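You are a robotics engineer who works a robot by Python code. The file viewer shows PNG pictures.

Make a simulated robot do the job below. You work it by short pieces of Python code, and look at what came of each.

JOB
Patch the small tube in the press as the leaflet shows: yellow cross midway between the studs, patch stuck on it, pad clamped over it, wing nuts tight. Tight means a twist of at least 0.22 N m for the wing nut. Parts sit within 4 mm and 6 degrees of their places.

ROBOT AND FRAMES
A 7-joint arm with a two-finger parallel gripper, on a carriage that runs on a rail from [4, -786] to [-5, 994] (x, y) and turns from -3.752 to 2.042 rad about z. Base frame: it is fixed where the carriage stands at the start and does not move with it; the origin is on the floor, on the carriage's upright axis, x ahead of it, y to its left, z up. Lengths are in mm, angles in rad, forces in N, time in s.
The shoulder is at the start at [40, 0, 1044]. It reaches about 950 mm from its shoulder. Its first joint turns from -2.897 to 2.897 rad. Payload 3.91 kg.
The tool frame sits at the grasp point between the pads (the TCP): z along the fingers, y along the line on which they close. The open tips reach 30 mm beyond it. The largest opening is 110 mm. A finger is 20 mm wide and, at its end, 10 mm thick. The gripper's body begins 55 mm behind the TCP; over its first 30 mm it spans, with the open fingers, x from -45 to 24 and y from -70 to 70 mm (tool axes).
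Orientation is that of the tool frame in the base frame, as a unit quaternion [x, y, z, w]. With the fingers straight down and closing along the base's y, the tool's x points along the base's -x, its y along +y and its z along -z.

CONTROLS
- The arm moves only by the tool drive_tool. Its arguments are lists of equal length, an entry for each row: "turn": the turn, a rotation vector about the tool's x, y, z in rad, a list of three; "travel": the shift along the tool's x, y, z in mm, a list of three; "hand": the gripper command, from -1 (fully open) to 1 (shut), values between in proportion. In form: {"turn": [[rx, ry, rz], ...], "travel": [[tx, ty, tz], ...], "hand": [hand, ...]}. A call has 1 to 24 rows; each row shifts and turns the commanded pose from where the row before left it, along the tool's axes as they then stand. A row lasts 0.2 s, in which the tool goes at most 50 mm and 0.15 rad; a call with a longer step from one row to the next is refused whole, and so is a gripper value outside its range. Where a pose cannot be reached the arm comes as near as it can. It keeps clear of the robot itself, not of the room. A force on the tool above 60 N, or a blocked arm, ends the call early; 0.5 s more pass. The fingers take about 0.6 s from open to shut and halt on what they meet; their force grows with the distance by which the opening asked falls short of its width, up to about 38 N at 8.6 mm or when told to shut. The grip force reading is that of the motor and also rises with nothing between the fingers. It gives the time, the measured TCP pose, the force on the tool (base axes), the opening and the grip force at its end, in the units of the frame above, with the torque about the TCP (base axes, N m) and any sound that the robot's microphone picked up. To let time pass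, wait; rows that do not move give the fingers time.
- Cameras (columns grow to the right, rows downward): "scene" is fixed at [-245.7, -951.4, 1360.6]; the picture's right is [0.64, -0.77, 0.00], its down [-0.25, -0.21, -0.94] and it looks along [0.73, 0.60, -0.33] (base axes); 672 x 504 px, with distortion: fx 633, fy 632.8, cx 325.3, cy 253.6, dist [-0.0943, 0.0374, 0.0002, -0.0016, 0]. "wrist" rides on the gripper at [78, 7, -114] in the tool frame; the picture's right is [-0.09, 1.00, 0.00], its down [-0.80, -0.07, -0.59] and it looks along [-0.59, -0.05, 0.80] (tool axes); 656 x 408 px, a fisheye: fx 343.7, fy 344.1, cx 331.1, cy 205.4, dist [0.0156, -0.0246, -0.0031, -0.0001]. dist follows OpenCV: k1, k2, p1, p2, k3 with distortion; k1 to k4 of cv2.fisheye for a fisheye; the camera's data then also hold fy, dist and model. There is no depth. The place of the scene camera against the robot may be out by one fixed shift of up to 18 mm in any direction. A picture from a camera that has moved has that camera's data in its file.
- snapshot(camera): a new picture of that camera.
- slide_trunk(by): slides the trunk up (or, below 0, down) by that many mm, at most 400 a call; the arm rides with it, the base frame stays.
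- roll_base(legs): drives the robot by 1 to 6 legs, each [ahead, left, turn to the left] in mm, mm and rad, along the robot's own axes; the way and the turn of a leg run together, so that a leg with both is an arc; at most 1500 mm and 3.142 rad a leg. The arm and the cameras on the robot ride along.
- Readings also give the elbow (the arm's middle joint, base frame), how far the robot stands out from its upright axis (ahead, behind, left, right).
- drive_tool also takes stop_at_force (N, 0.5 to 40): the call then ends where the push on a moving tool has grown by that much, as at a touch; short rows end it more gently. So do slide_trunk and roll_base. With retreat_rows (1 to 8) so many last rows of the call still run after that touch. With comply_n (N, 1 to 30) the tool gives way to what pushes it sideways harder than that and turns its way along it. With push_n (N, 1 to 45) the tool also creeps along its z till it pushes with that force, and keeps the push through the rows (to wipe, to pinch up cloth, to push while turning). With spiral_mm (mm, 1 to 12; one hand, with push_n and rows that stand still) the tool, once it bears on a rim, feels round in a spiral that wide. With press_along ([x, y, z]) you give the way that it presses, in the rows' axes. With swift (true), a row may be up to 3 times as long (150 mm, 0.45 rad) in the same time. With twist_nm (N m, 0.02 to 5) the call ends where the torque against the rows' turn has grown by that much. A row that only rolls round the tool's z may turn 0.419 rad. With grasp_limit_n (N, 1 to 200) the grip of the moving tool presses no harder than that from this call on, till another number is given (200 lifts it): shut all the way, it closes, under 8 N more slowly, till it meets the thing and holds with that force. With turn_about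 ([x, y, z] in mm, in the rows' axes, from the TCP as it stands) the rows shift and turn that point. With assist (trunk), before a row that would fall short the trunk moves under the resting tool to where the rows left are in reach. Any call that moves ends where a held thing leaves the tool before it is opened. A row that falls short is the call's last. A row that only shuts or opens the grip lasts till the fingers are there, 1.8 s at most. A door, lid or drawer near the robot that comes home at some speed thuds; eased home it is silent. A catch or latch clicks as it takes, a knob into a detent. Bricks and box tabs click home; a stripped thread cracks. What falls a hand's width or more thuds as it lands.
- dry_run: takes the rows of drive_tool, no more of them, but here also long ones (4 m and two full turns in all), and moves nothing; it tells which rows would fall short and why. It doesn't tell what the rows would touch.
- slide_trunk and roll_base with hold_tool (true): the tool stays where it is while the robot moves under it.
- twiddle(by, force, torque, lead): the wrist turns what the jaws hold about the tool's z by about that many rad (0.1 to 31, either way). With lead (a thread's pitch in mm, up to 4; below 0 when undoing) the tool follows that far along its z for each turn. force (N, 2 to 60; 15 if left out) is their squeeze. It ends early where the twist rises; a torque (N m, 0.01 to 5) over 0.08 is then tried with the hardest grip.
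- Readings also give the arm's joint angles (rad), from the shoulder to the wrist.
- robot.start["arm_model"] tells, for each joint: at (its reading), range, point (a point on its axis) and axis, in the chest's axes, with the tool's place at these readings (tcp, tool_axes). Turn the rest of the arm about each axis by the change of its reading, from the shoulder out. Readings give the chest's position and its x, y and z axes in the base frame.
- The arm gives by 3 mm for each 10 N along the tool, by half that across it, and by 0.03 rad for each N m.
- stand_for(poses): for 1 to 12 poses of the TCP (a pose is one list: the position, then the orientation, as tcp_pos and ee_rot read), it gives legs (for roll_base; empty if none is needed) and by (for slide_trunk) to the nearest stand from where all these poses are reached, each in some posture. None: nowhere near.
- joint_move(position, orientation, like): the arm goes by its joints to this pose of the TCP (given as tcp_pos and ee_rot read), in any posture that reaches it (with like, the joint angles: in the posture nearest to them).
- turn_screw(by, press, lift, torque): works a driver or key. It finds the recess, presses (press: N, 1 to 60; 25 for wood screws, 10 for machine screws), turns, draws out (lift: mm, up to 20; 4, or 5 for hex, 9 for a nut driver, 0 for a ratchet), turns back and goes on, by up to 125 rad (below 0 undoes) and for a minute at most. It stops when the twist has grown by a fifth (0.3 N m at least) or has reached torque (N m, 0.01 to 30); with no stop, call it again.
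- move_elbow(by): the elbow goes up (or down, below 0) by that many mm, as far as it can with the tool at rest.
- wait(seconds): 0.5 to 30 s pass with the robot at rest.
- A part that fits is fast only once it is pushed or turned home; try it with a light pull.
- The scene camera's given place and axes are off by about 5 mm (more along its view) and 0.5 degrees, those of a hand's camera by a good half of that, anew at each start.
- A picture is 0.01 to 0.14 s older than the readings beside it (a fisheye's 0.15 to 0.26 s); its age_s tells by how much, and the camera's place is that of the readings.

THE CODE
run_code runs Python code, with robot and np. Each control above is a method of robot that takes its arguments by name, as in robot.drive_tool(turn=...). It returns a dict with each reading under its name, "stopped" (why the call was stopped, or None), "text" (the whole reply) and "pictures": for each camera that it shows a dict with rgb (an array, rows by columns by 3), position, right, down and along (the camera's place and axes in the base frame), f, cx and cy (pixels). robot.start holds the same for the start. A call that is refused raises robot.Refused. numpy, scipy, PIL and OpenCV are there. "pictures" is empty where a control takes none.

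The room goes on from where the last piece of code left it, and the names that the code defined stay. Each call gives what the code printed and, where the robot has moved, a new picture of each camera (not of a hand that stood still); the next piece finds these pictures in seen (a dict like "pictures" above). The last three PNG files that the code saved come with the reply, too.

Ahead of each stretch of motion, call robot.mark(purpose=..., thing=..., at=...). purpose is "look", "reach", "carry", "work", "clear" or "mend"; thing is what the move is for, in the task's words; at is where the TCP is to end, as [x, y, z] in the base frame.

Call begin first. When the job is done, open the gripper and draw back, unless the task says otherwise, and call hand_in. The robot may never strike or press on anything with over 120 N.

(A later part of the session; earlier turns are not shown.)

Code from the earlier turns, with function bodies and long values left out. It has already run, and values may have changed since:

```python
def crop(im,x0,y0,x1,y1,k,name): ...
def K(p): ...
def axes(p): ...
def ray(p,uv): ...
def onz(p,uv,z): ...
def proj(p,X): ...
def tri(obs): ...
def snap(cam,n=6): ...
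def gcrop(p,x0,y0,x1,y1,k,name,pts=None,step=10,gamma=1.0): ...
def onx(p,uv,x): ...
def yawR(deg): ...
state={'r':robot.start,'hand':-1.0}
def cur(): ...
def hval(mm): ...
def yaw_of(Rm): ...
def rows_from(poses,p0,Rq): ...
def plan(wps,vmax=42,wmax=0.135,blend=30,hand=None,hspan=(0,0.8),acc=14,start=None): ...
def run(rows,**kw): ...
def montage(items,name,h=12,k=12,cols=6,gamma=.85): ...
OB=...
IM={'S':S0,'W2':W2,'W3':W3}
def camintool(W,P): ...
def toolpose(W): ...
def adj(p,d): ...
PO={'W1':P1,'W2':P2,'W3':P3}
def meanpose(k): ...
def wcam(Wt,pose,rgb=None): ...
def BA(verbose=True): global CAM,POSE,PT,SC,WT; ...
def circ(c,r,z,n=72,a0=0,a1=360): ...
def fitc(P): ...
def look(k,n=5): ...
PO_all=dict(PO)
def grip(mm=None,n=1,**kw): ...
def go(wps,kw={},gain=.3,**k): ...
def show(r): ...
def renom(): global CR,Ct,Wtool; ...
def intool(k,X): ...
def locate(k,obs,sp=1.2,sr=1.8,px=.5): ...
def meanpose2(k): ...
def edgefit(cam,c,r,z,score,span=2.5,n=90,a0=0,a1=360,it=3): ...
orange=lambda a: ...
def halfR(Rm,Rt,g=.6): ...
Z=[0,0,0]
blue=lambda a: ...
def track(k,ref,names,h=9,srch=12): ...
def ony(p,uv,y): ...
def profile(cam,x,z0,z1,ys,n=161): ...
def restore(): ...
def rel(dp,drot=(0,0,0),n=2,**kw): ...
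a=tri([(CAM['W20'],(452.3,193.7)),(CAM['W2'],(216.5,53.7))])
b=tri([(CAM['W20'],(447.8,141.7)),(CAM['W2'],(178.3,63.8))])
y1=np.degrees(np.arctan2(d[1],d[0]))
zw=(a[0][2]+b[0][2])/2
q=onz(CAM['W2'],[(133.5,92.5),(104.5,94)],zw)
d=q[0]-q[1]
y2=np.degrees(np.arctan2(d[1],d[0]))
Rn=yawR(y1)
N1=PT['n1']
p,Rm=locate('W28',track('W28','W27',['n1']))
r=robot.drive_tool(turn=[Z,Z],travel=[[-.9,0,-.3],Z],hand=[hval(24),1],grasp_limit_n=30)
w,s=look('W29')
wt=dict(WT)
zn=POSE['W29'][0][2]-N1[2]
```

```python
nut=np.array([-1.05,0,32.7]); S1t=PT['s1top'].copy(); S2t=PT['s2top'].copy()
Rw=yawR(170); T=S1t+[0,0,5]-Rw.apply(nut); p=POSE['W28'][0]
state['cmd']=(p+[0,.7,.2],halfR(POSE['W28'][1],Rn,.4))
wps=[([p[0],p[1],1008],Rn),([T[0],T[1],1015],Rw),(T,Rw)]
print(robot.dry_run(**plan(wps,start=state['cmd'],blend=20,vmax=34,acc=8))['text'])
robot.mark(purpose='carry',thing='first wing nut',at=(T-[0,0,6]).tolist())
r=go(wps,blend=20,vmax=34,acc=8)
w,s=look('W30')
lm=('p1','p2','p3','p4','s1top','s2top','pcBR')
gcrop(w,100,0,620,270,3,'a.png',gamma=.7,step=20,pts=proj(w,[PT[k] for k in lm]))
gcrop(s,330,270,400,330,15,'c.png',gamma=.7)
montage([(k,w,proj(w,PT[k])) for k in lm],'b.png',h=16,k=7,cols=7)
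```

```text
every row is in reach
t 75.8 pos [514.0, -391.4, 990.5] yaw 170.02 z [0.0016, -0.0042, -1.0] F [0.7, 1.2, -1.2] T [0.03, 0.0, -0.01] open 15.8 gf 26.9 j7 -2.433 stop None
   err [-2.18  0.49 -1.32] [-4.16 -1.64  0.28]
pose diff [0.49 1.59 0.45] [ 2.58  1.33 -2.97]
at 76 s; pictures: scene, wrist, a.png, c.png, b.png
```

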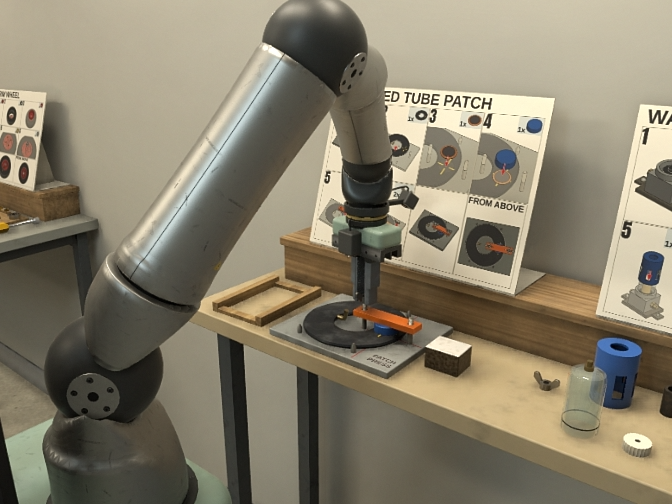

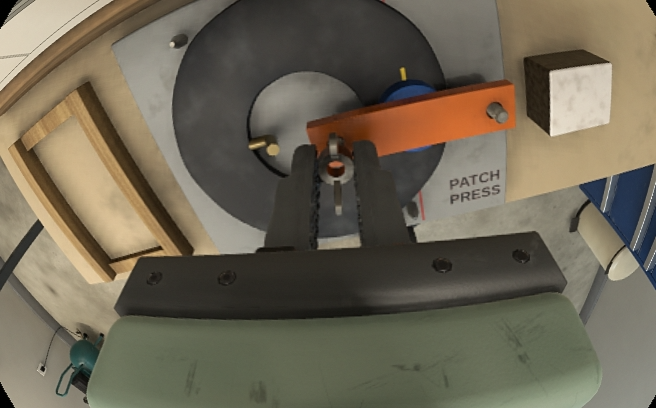

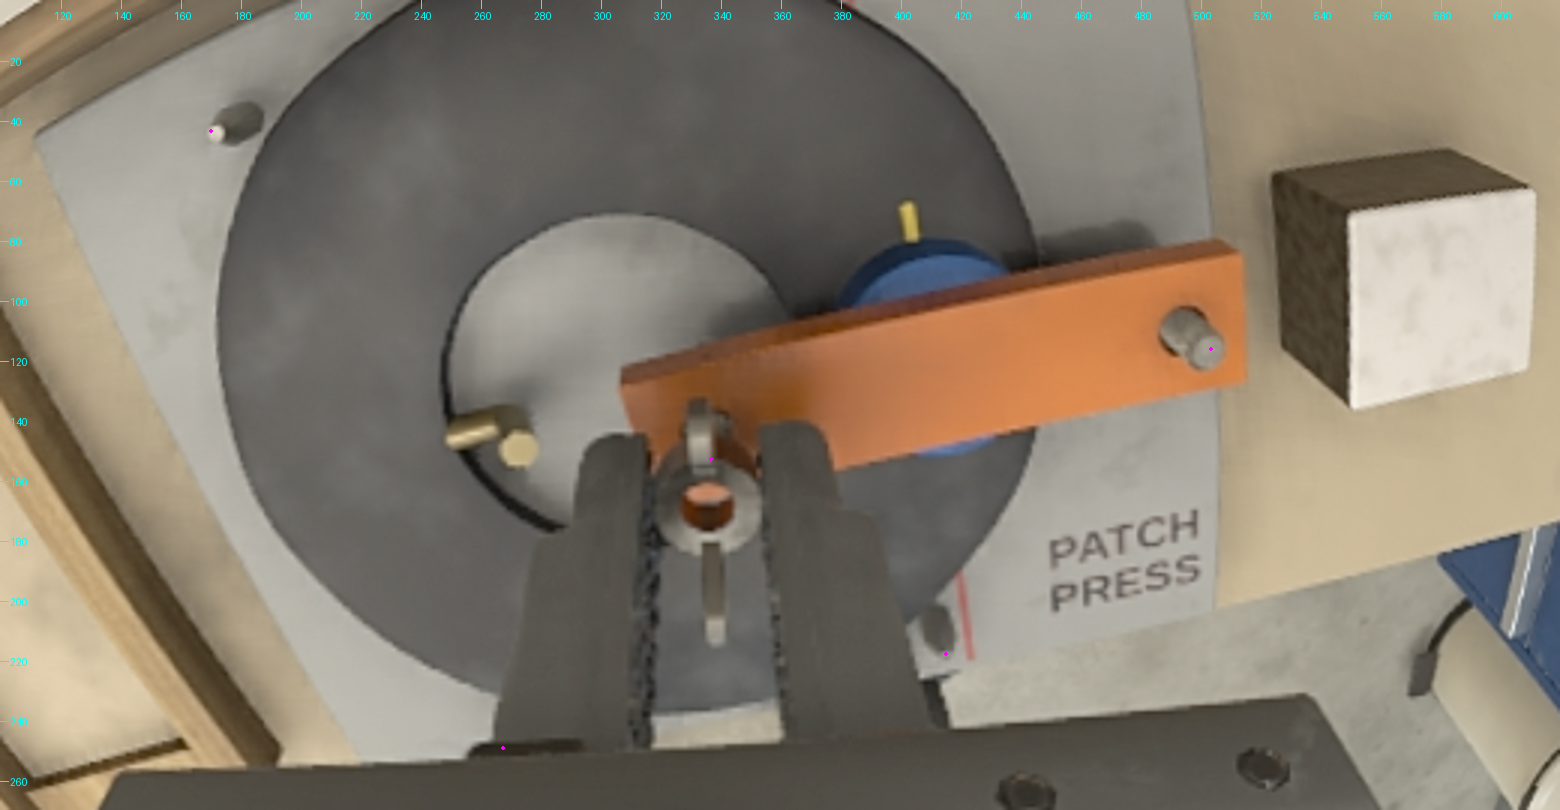

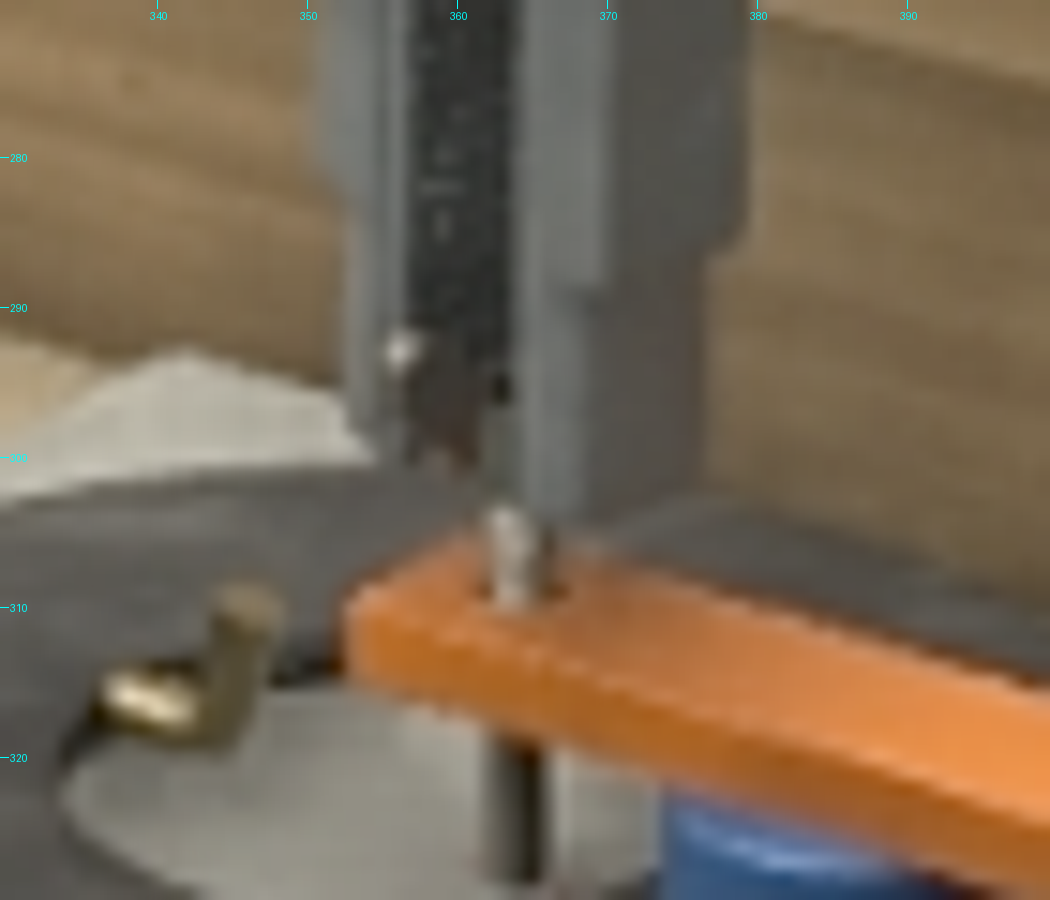

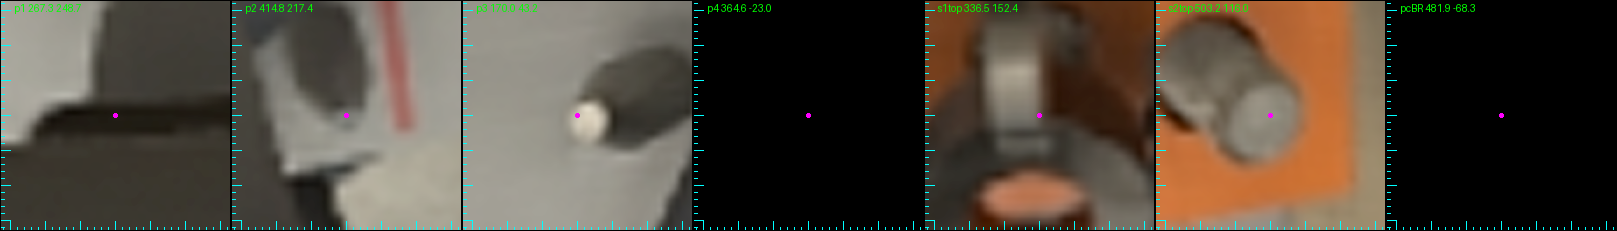

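```python
OB['W30']={'p3':(171.7,43.9),'s2top':(501.8,116.3),'redF':(423.2,219.8),'pcBL':(110.7,45),'blkBL':(549.2,70.1),'blkBR':(611.6,62.3),'blkFL':(550,136.1),'blkFR':(609.2,122.3)}
montage([(n,IM['W30'],v) for n,v in OB['W30'].items()],'a.png',k=8,cols=8)
for k in('W23','W27','W30'): PO[k]=PO_all[k]
OB.pop('W27');PO.pop('W27'); renom()
BA(False); restore()
print(PT['s1top'],PT['s2top'])
p,Rm=locate('W30',OB['W30'])
wt=dict(WT); wt['rgb']=IM['W30']['rgb']; c,_,_=edgefit(wt,(-1,0),4.2,23.7,lambda a:-a[...,2],span=1.,n=30,a0=70,a1=290); print(c)
wt['rgb']=IM['W29']['rgb']; c,_,_=edgefit(wt,(-1,0),4.2,23.7,lambda a:-a[...,2],span=1.,n=30); print(c); nut[:2]=c
print('nut-stud',p+Rm.apply(nut)-PT['s1top'],Rm.apply([0,0,1000]))
gcrop(IM['W30'],300,115,370,225,10,'b.png',gamma=.7,pts=proj(CAM['W30'],circ(PT['s1top'],4.8,944,24)))
```

```text
[ 515.16 -391.62  953.81] [ 515.98 -478.97  953.83]
locate [ 0.08  0.12  0.46  1.61 -0.89 -0.47] res [-0.12 -0.06  0.6  -0.21  0.29 -0.34 -0.3   0.11  0.2   0.18 -0.09 -0.15 -0.45  0.2  -0.57  0.26]
[-1.15  0.01]
[-1.05  0.02]
nut-stud [-1.59  1.16  4.6 ] [    1.84    -1.13 -1000.  ]
at 76 s; pictures: a.png, b.png
```

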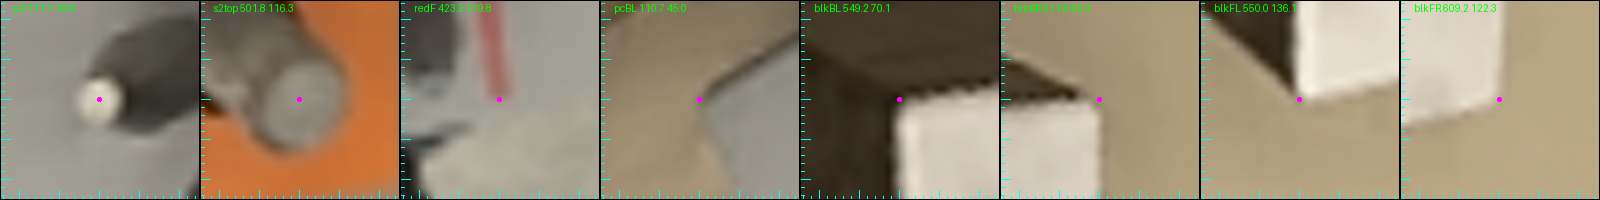

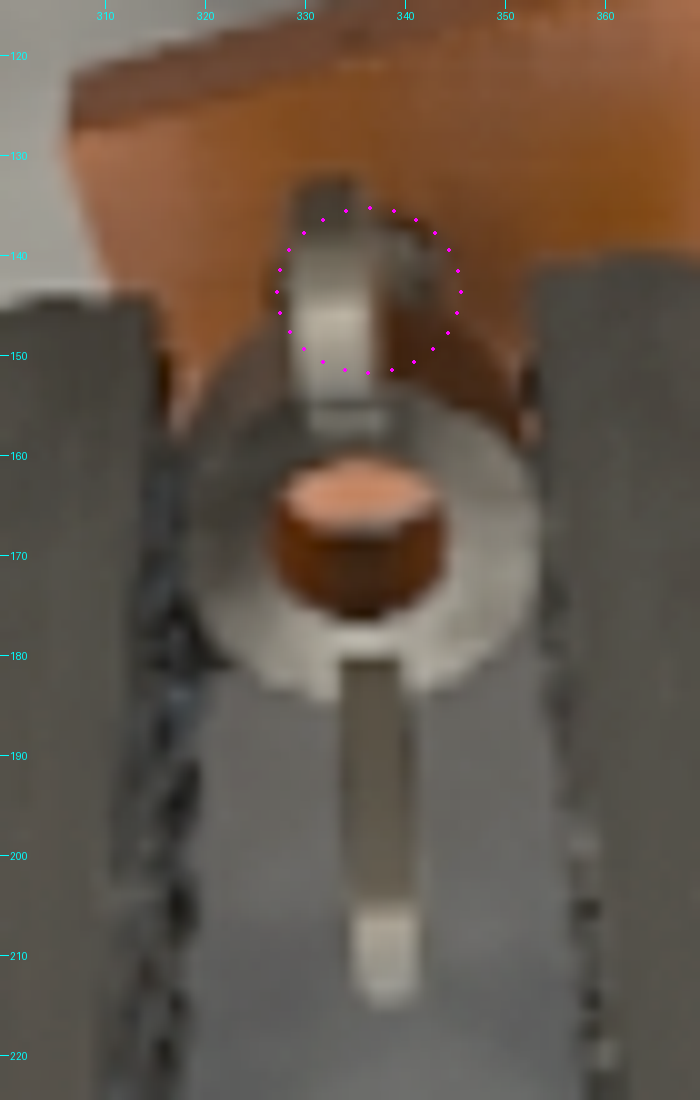

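```python
S1t=PT['s1top'].copy(); S2t=PT['s2top'].copy()
r=rel([1.45,-1.05,-2.8],stop_at_force=3)
L30=('p3','s2top','redF','pcBL','blkBL','blkBR','blkFL','blkFR')
w,s=look('W31'); p,Rm=locate('W31',track('W31','W30',L30)); e=p+Rm.apply(nut)-S1t; print('nut-stud',e,Rm.apply([0,0,1000]))
if np.linalg.norm(e[:2])<.9:
    p0,Rm0=cur(); steps=[[-e[0],-e[1],-1],[0,0,-1],[0,0,-1],[0,0,-1],[0,0,-1],[0,0,-1],[0,0,-1]]
    r=robot.drive_tool(turn=[Z]*len(steps),travel=Rm0.inv().apply(steps).tolist(),hand=[1]*len(steps),stop_at_force=4); show(r); state['cmd']=cur()
    w,s=look('W32'); p,Rm=locate('W32',track('W32','W30',L30)); e=p+Rm.apply(nut)-S1t; print('nut-stud',e,Rm.apply([0,0,1000]))
gcrop(w,300,115,370,225,10,'b.png',gamma=.7)
gcrop(s,330,270,400,330,15,'c.png',gamma=.7)
```

```text
t 76.7 pos [517.0, -391.8, 988.0] yaw 170.02 z [0.0016, -0.0042, -1.0] F [-0.9, 0.4, -0.2] T [0.0, 0.02, -0.02] open 15.8 gf 28.0 j7 -2.431 stop None
pose diff [ 1.01 -0.63 -0.1 ] [ 1.51 -1.01 -1.4 ]
p3 0.99 -1.25 -2.0 | s2top 0.96 0.75 -1.75 | redF 0.82 0.5 -0.75 | pcBL 0.97 -0.75 -2.0 | blkBL 1.0 1.25 -2.25 | blkBR 0.99 1.5 -2.0 | blkFL 0.99 1.75 -2.0 | blkFR 0.99 2.25 -1.75 | 
locate [-1.49  0.26 -0.84  1.53  0.1  -1.18] res [ 0.18 -0.17  0.53 -0.43 -0.25  0.25  0.1   0.05 -0.04  0.01 -0.3   0.36 -0.67  0.17]
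nut-stud [-0.12 -0.13  0.59] [    2.04    -1.88 -1000.  ]
t 78.2 pos [517.7, -392.9, 986.4] yaw 169.90 z [0.0016, -0.0042, -1.0] F [-0.5, -0.3, 0.4] T [0.02, 0.01, 0.0] open 15.8 gf 27.4 j7 -2.429 stop stopped in row 5: the force on the tool changed by as much as was asked; the commanded pose now lies on the row's line, as far along as the tool got
   {'stopped in row 5': "the force on the tool changed by as much as was asked; the commanded pose now lies on the row's line, as far along as the tool got"}
pose diff [-1.44  0.74  0.13] [ 2.2  -0.81  2.08]
p3 0.99 -0.75 0.0 | s2top 0.97 0.25 0.25 | redF 0.84 0.5 0.5 | pcBL 0.96 -0.25 0.0 | blkBL 1.0 0.75 -0.25 | blkBR 0.99 1.25 -0.25 | blkFL 0.99 1.5 -0.25 | blkFR 0.99 1.75 -0.25 | 
locate [-0.31  0.01 -0.78  1.6  -0.24 -1.39] res [ 0.15 -0.07  0.61 -0.29 -0.28  0.04  0.25 -0.03 -0.13 -0.05 -0.49  0.27 -0.61  0.2 ]
nut-stud [ 0.54 -0.78 -0.83] [    2.29    -1.46 -1000.  ]
at 78 s; pictures: scene, wrist, b.png, c.png
```

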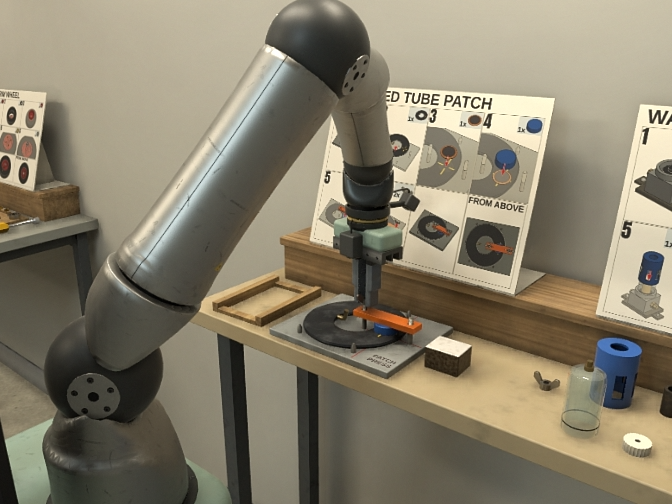

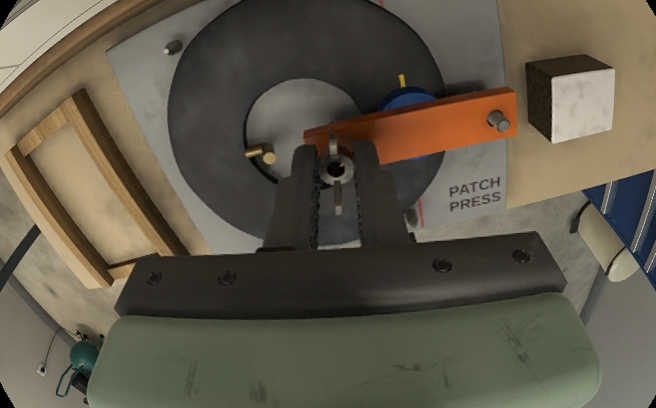

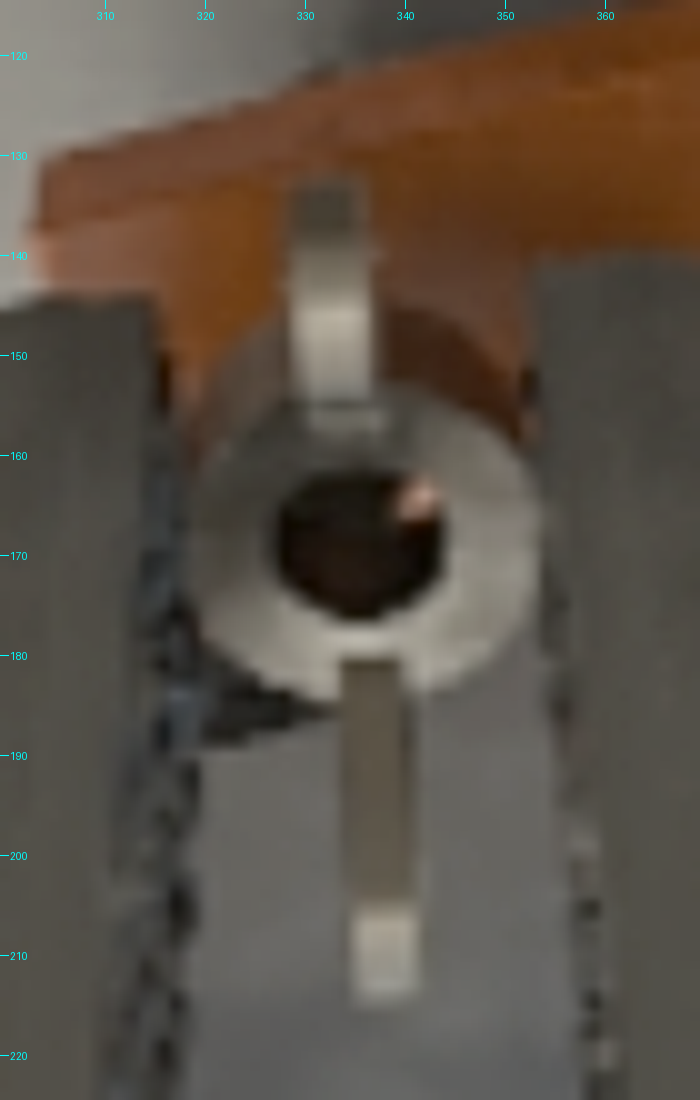

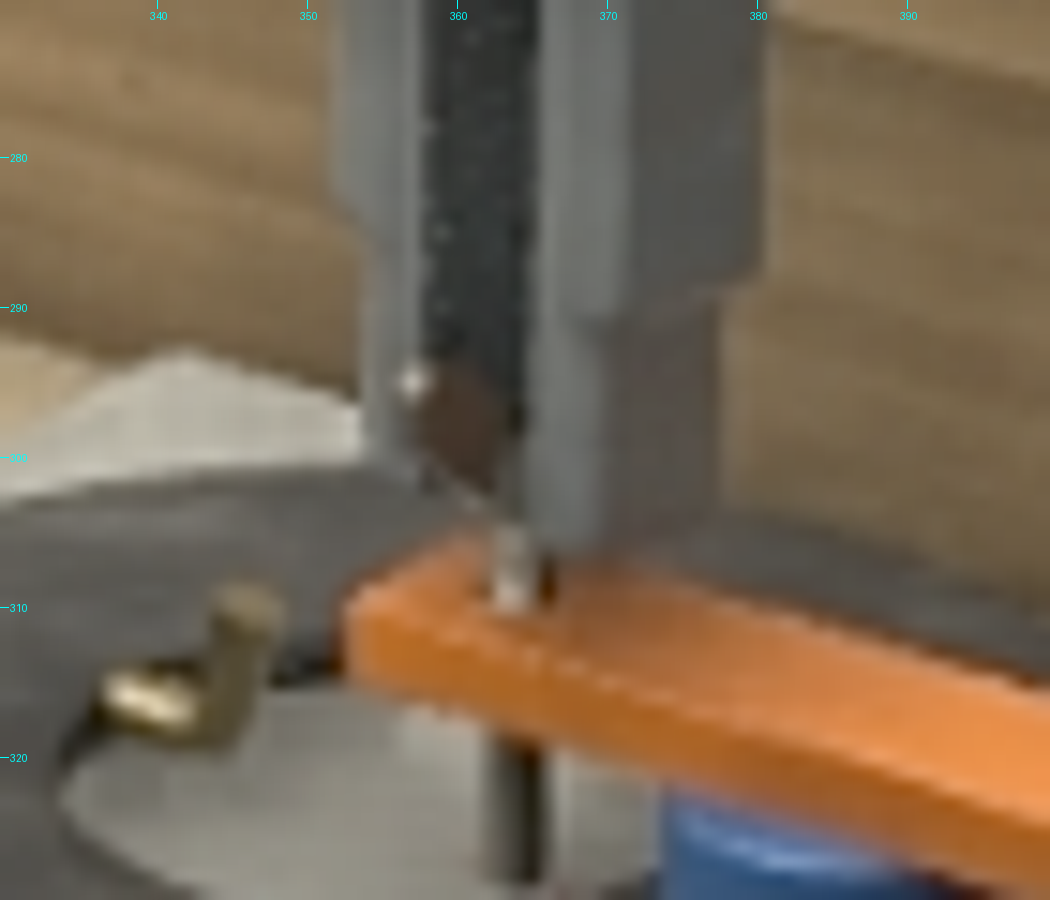

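```python
robot.mark(purpose='work',thing='first wing nut',at=[S1t[0],S1t[1],977])
p0,Rm0=cur(); steps=[[-.55,.8,0],Z,Z,Z]
r=robot.drive_tool(turn=[Z]*len(steps),travel=Rm0.inv().apply(steps).tolist(),hand=[1]*len(steps),push_n=4); show(r); state['cmd']=cur()
w,s=look('W33'); p,Rm=locate('W33',track('W33','W30',L30)); e=p+Rm.apply(nut)-S1t; print('nut-stud',e,Rm.apply([0,0,1000]))
print(r["joints allow a turn about the tool's z of"],r['joint angles'])
gcrop(w,300,115,370,225,10,'b.png',gamma=.7)
gcrop(s,330,270,400,330,15,'c.png',gamma=.7)
```

```text
t 79.2 pos [517.5, -392.4, 986.3] yaw 170.02 z [0.0035, -0.0063, -1.0] F [0.3, 0.6, 2.7] T [0.0, 0.02, 0.02] open 15.8 gf 27.6 j7 -2.428 stop None
   {'mean force': [0.22, -1.09, 4.2]}
pose diff [-1.51  0.67  0.19] [3.89 0.71 0.31]
p3 0.99 -1.0 0.25 | s2top 0.97 0.25 0.0 | redF 0.87 0.5 0.5 | pcBL 0.96 -0.5 0.25 | blkBL 1.0 0.75 -0.5 | blkBR 0.99 1.25 -0.5 | blkFL 0.99 1.5 -0.5 | blkFR 1.0 2.0 -0.5 | 
locate [-0.39 -0.05 -0.91  1.47 -0.46 -2.22] res [ 0.1  -0.19  0.59 -0.18  0.08 -0.15 -0.28 -0.01  0.24 -0.   -0.1  -0.06 -0.44  0.37 -0.78  0.25]
nut-stud [ 0.27 -0.43 -1.03] [   3.56   -2.92 -999.99]
[6.283, -1.047] [0.756, 0.579, 1.038, 1.883, -0.59, 1.023, -2.428]
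at 79 s; pictures: scene, wrist, b.png, c.png
```

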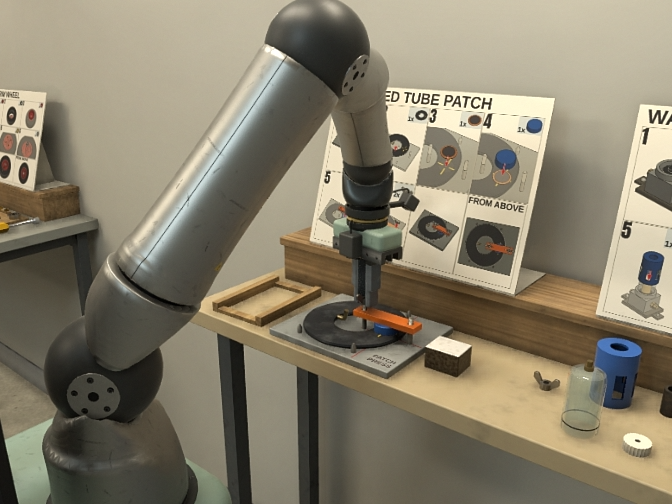

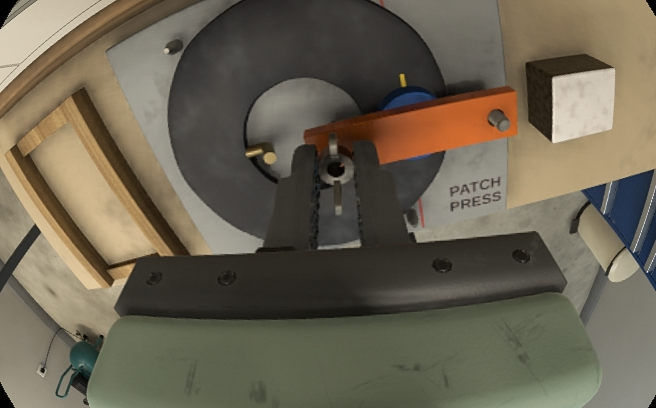

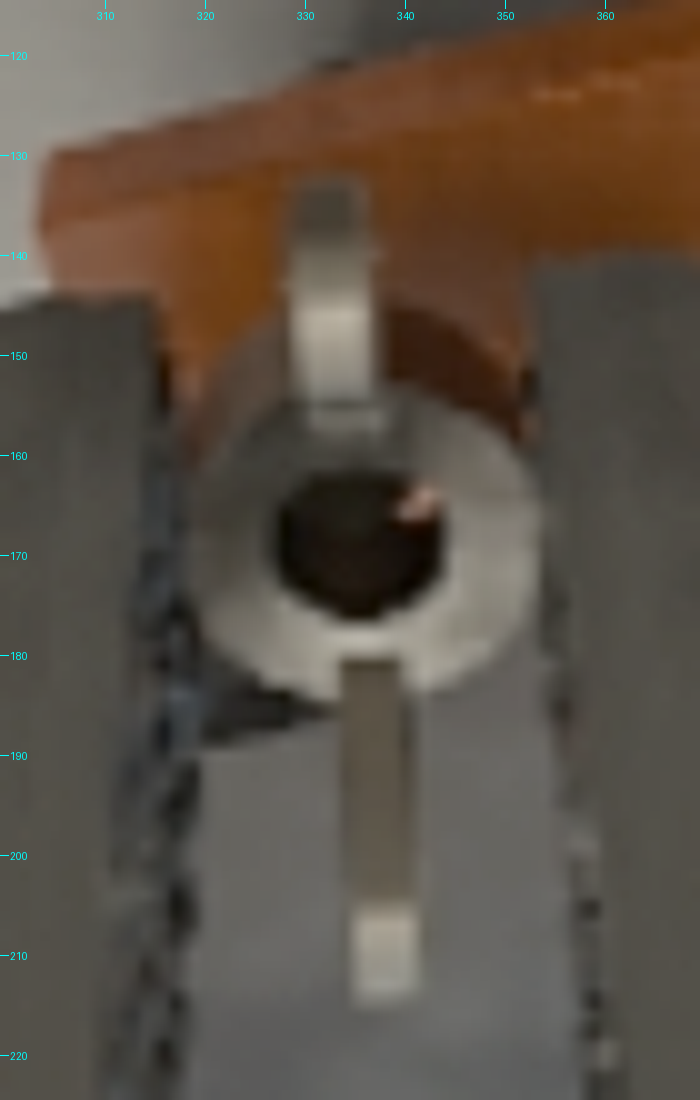

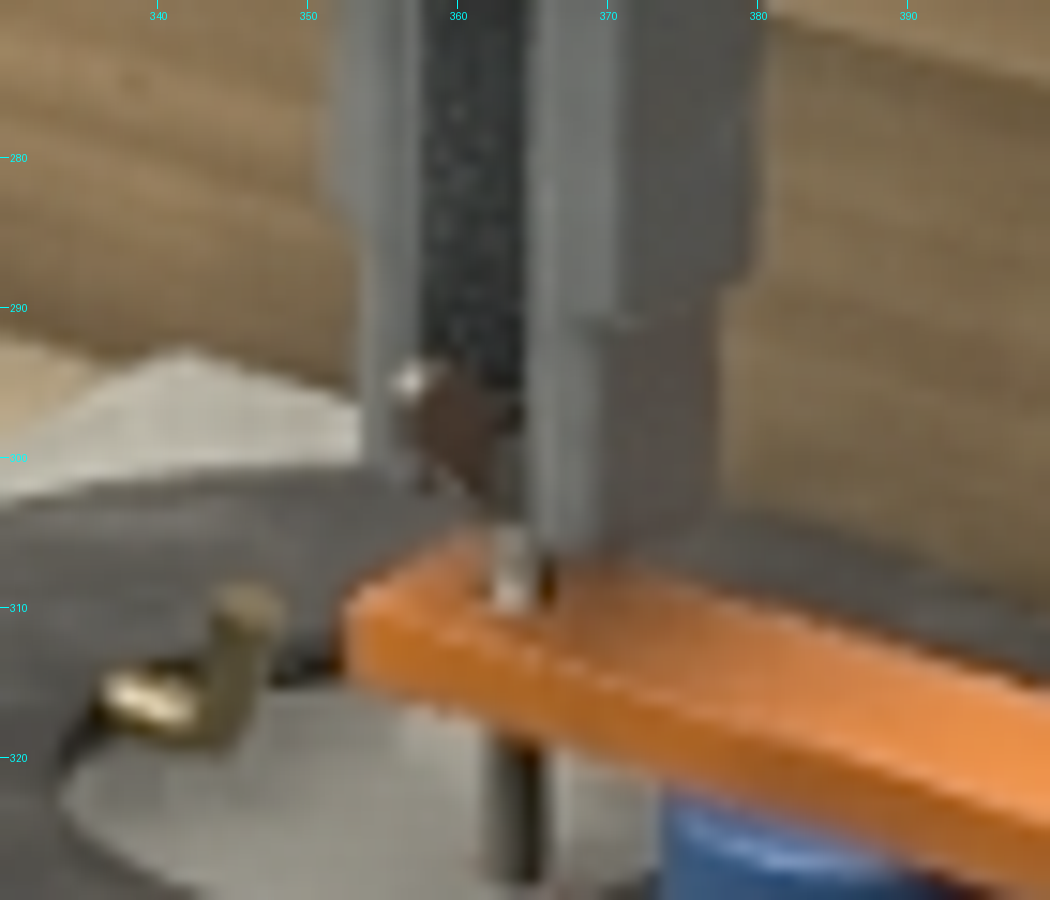

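```python
def turn(ang,step=.3,hand=1.,dz=0.,first=(0,0,0),**kw):
    n=int(np.ceil(abs(ang)/step)); tr=[[0,0,dz/n] for _ in range(n)]
    tr[0]=(np.array(tr[0])+first).tolist()
    r=robot.drive_tool(turn=[[0,0,ang/n]]*n,travel=tr,hand=[hand]*n,**kw); show(r); state['hand']=hand; state['cmd']=cur(); return r
try: r=turn(np.radians(170),step=.25,push_n=4,twist_nm=.15,turn_about=[-1.05,0,0])
except robot.Refused as ex:
    print(ex); r=turn(np.radians(170),step=.149,push_n=4,twist_nm=.15,turn_about=[-1.05,0,0])
print(r['text'])
w,s=look('W34')
lm=('p1','p2','p3','p4','s1top','s2top','redF','blkBL','blkFL','blkFR','pcFL','pcFR')
gcrop(w,20,0,620,270,3,'a.png',gamma=.7,step=20,pts=proj(w,[PT[k] for k in lm]))
gcrop(w,300,115,370,225,10,'b.png',gamma=.7)
gcrop(s,330,270,400,330,15,'c.png',gamma=.7)
```

```text
t 82.0 pos [514.5, -392.5, 980.9] yaw 0.00 z [0.006, 0.0, -1.0] F [0.4, 2.3, 3.4] T [0.0, -0.07, 0.06] open 15.8 gf 27.8 j7 0.173 stop None
t: 82.0
tcp_pos: [514.5, -392.5, 980.9]
ee_rot: [0.0, 1.0, 0.0, 0.003]
wrist_force: [0.4, 2.3, 3.4]
wrist_torque: [0.0, -0.07, 0.06]
opening: 15.8
gripper_force: 27.8
joint angles: [0.239, 0.38, 0.335, 1.899, -0.157, 0.881, 0.173]
elbow: [212.3, -438.0, 1385.7]
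joints allow a turn about the tool's z of: [3.84, -4.014]
trunk travel left (down, up): [-490.0, 100.0]
robot x, y, heading: [-2.6, -407.8, 0.005]
stands out: [563.0, 209.0, 1614.0, 588.0]
chest position: [2.4, -409.0, 1045.1]
chest axes: [[1.0, 0.0, 0.0001], [0.0, 1.0, -0.0001], [-0.0001, 0.0001, 1.0]]
pose diff [-0.4   1.19  0.59] [1.75 0.29 0.2 ]
at 82 s; pictures: scene, wrist, a.png, b.png, c.png
```

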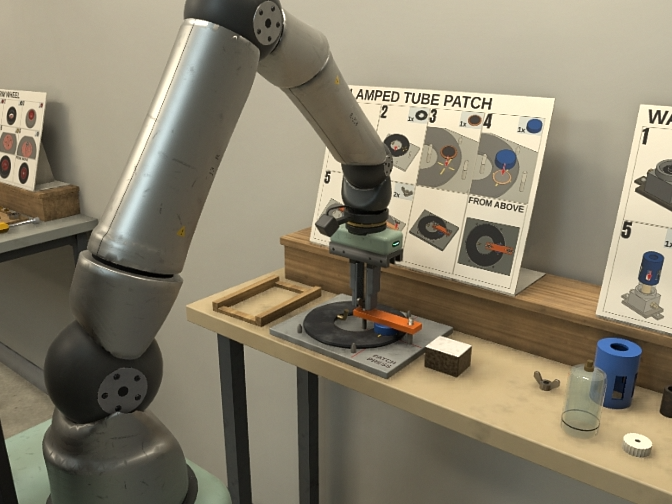

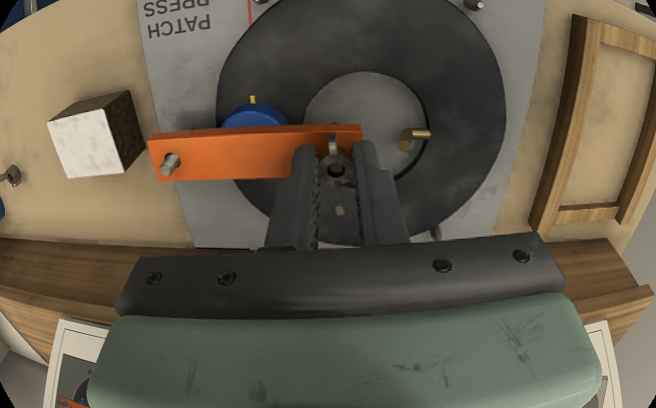

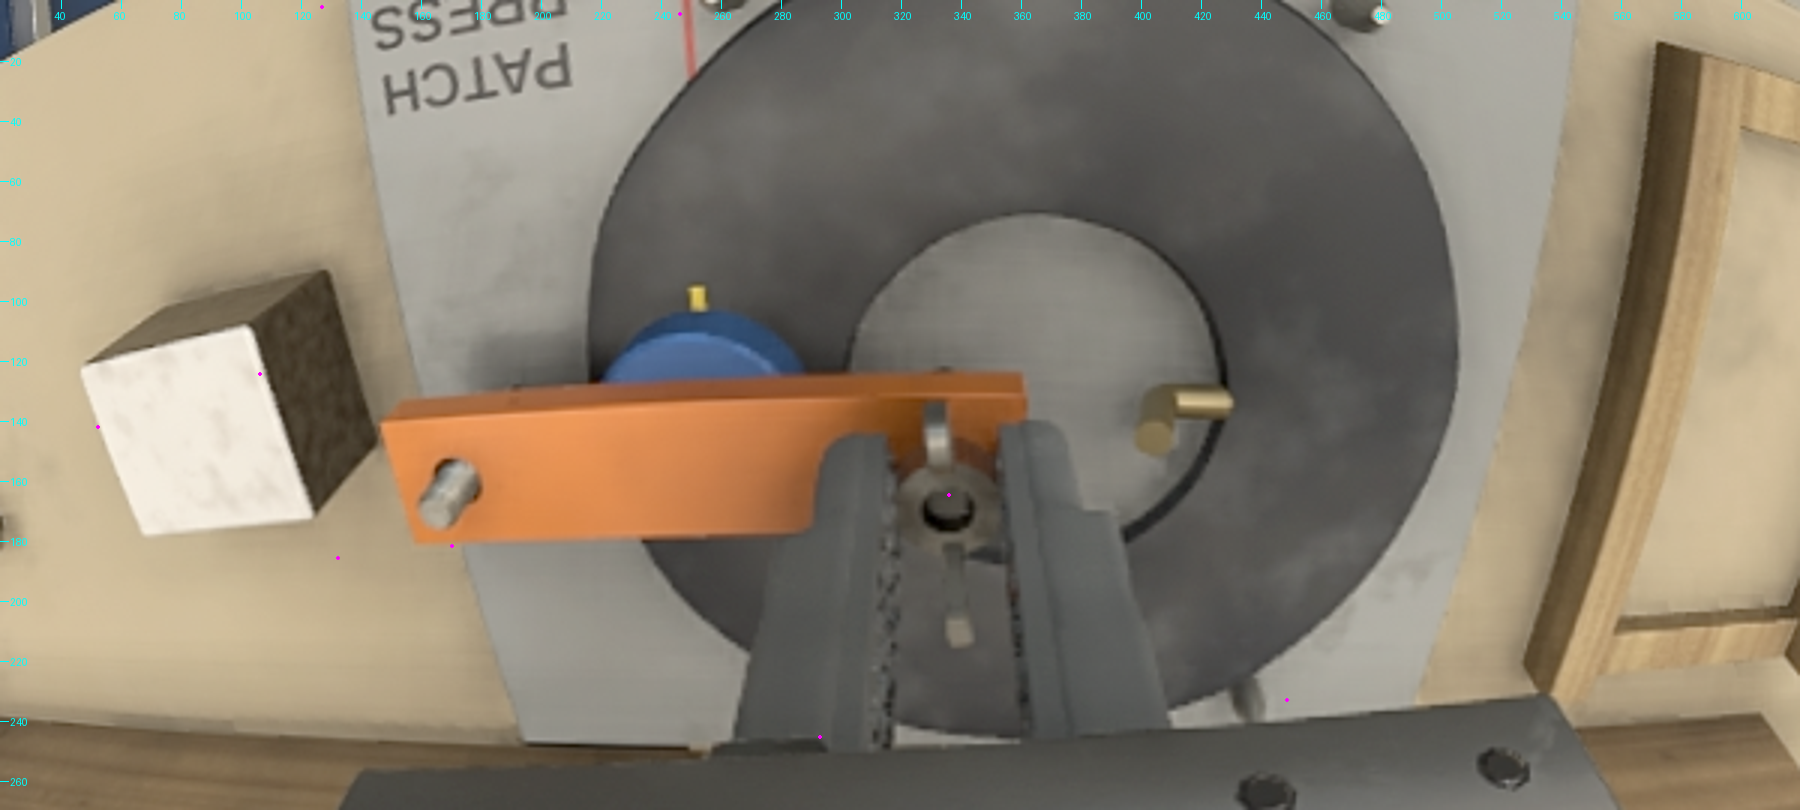

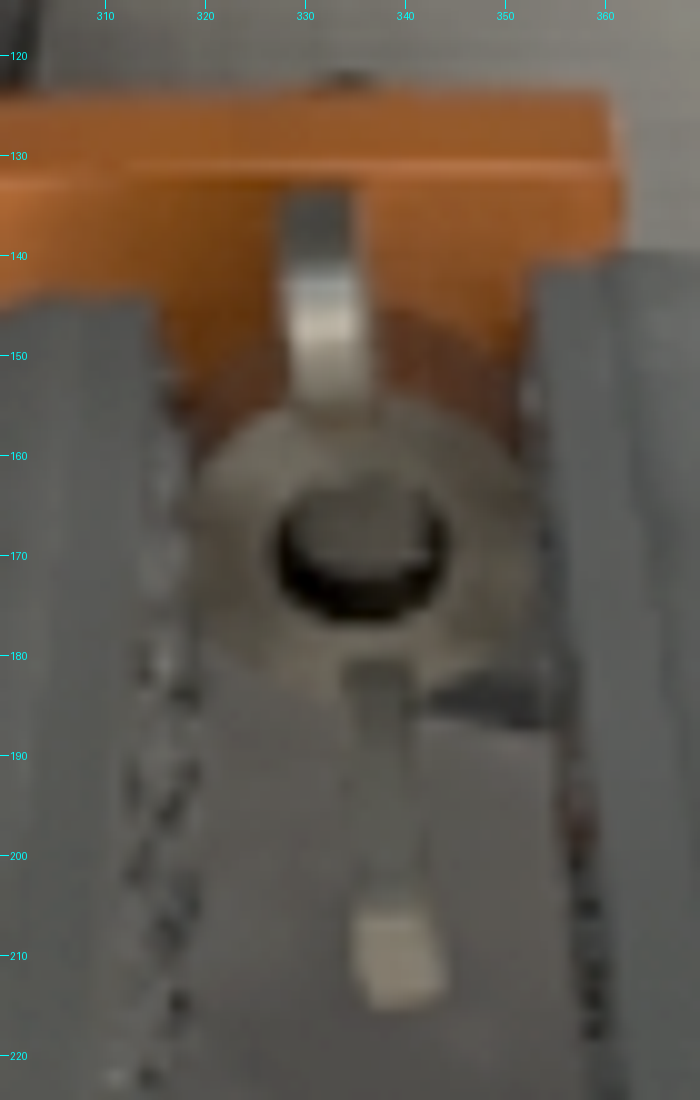

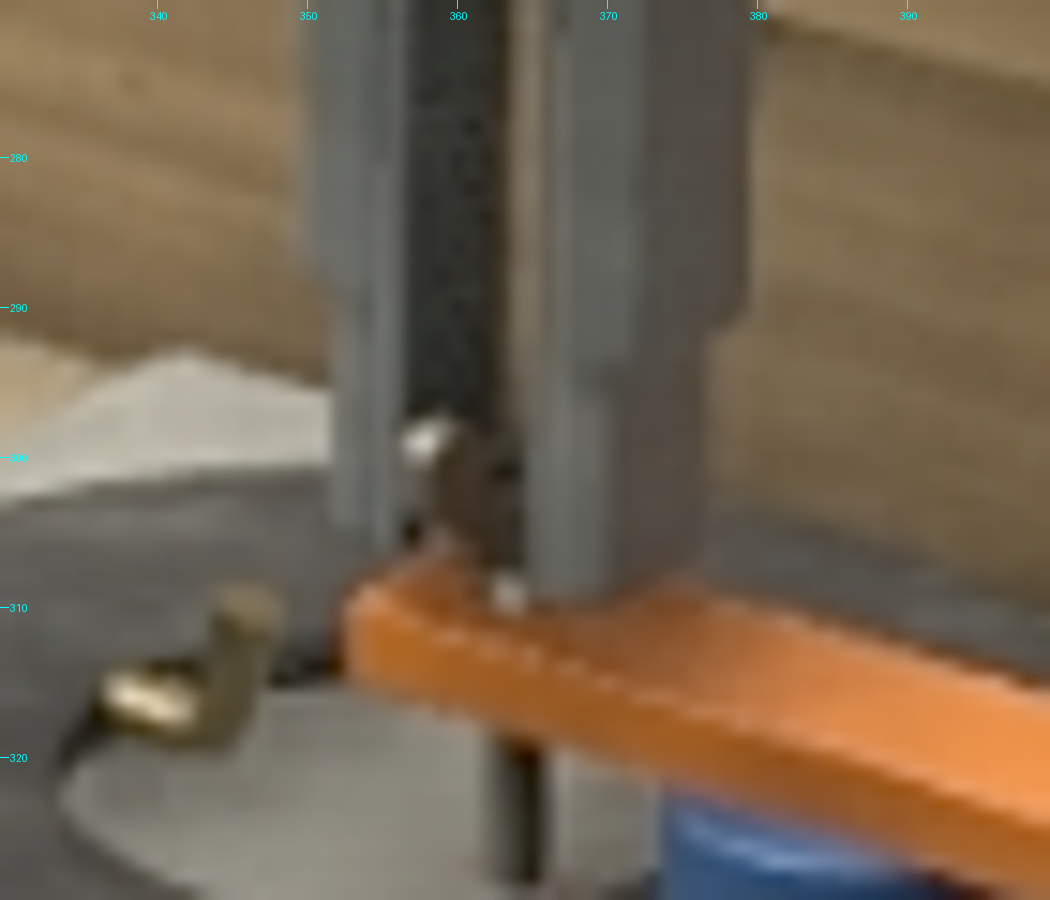

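```python
r=turn(np.radians(170),step=.33,push_n=3,twist_nm=.12,turn_about=[-1.05,0,0])
print(r['joint angles'],r["joints allow a turn about the tool's z of"])
r=robot.drive_tool(turn=[Z]*3,travel=[[0,0,-1.5],Z,Z],hand=[1]*3); show(r)
w,s=look('W35')
gcrop(w,20,0,620,270,3,'a.png',gamma=.7,step=20,pts=proj(w,[PT[k] for k in lm]))
gcrop(w,300,115,370,225,10,'b.png',gamma=.7)
gcrop(s,330,270,400,330,15,'c.png',gamma=.7)
p,Rm=locate('W35',track('W35','W30',L30)); e=p+Rm.apply(nut)-S1t; print('nut-stud',e,Rm.apply([0,0,1000]))
```

```text
t 84.3 pos [516.3, -391.6, 980.4] yaw -170.13 z [-0.0002, 0.002, -1.0] F [-1.5, 2.4, 2.1] T [0.03, -0.01, 0.06] open 15.8 gf 27.9 j7 2.883 stop None
[-0.283, 0.384, -0.298, 1.89, 0.143, 0.888, 2.883] [0.873, -6.283]
t 85.2 pos [516.3, -391.6, 980.4] yaw -170.24 z [-0.0022, 0.0018, -1.0] F [0.8, 0.2, -0.8] T [0.01, 0.01, -0.02] open 15.8 gf 27.1 j7 2.885 stop None
   {'mean force': [-0.08, 1.11, 0.01]}
pose diff [ 0.04  2.05 -0.08] [-0.88 -1.16  0.47]
p3 0.42 7.0 8.5 | s2top 0.85 -1.0 -0.25 | redF 0.64 -10.0 8.0 | pcBL 0.0 -12.0 -12.0 | blkBL 1.0 0.25 -0.75 | blkBR 0.98 0.5 -0.5 | blkFL 0.98 0.5 0.25 | blkFR 0.99 1.5 -0.5 | 
locate [-0.68 -1.   -1.02  0.98 -0.11 -1.62] res [ 0.78 -0.1  -0.    0.16  0.15 -0.03 -0.33 -0.37 -0.94  0.35]
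nut-stud [-0.6  -0.07 -7.16] [   -1.47     2.37 -1000.  ]
at 85 s; pictures: scene, wrist, a.png, b.png, c.png
```

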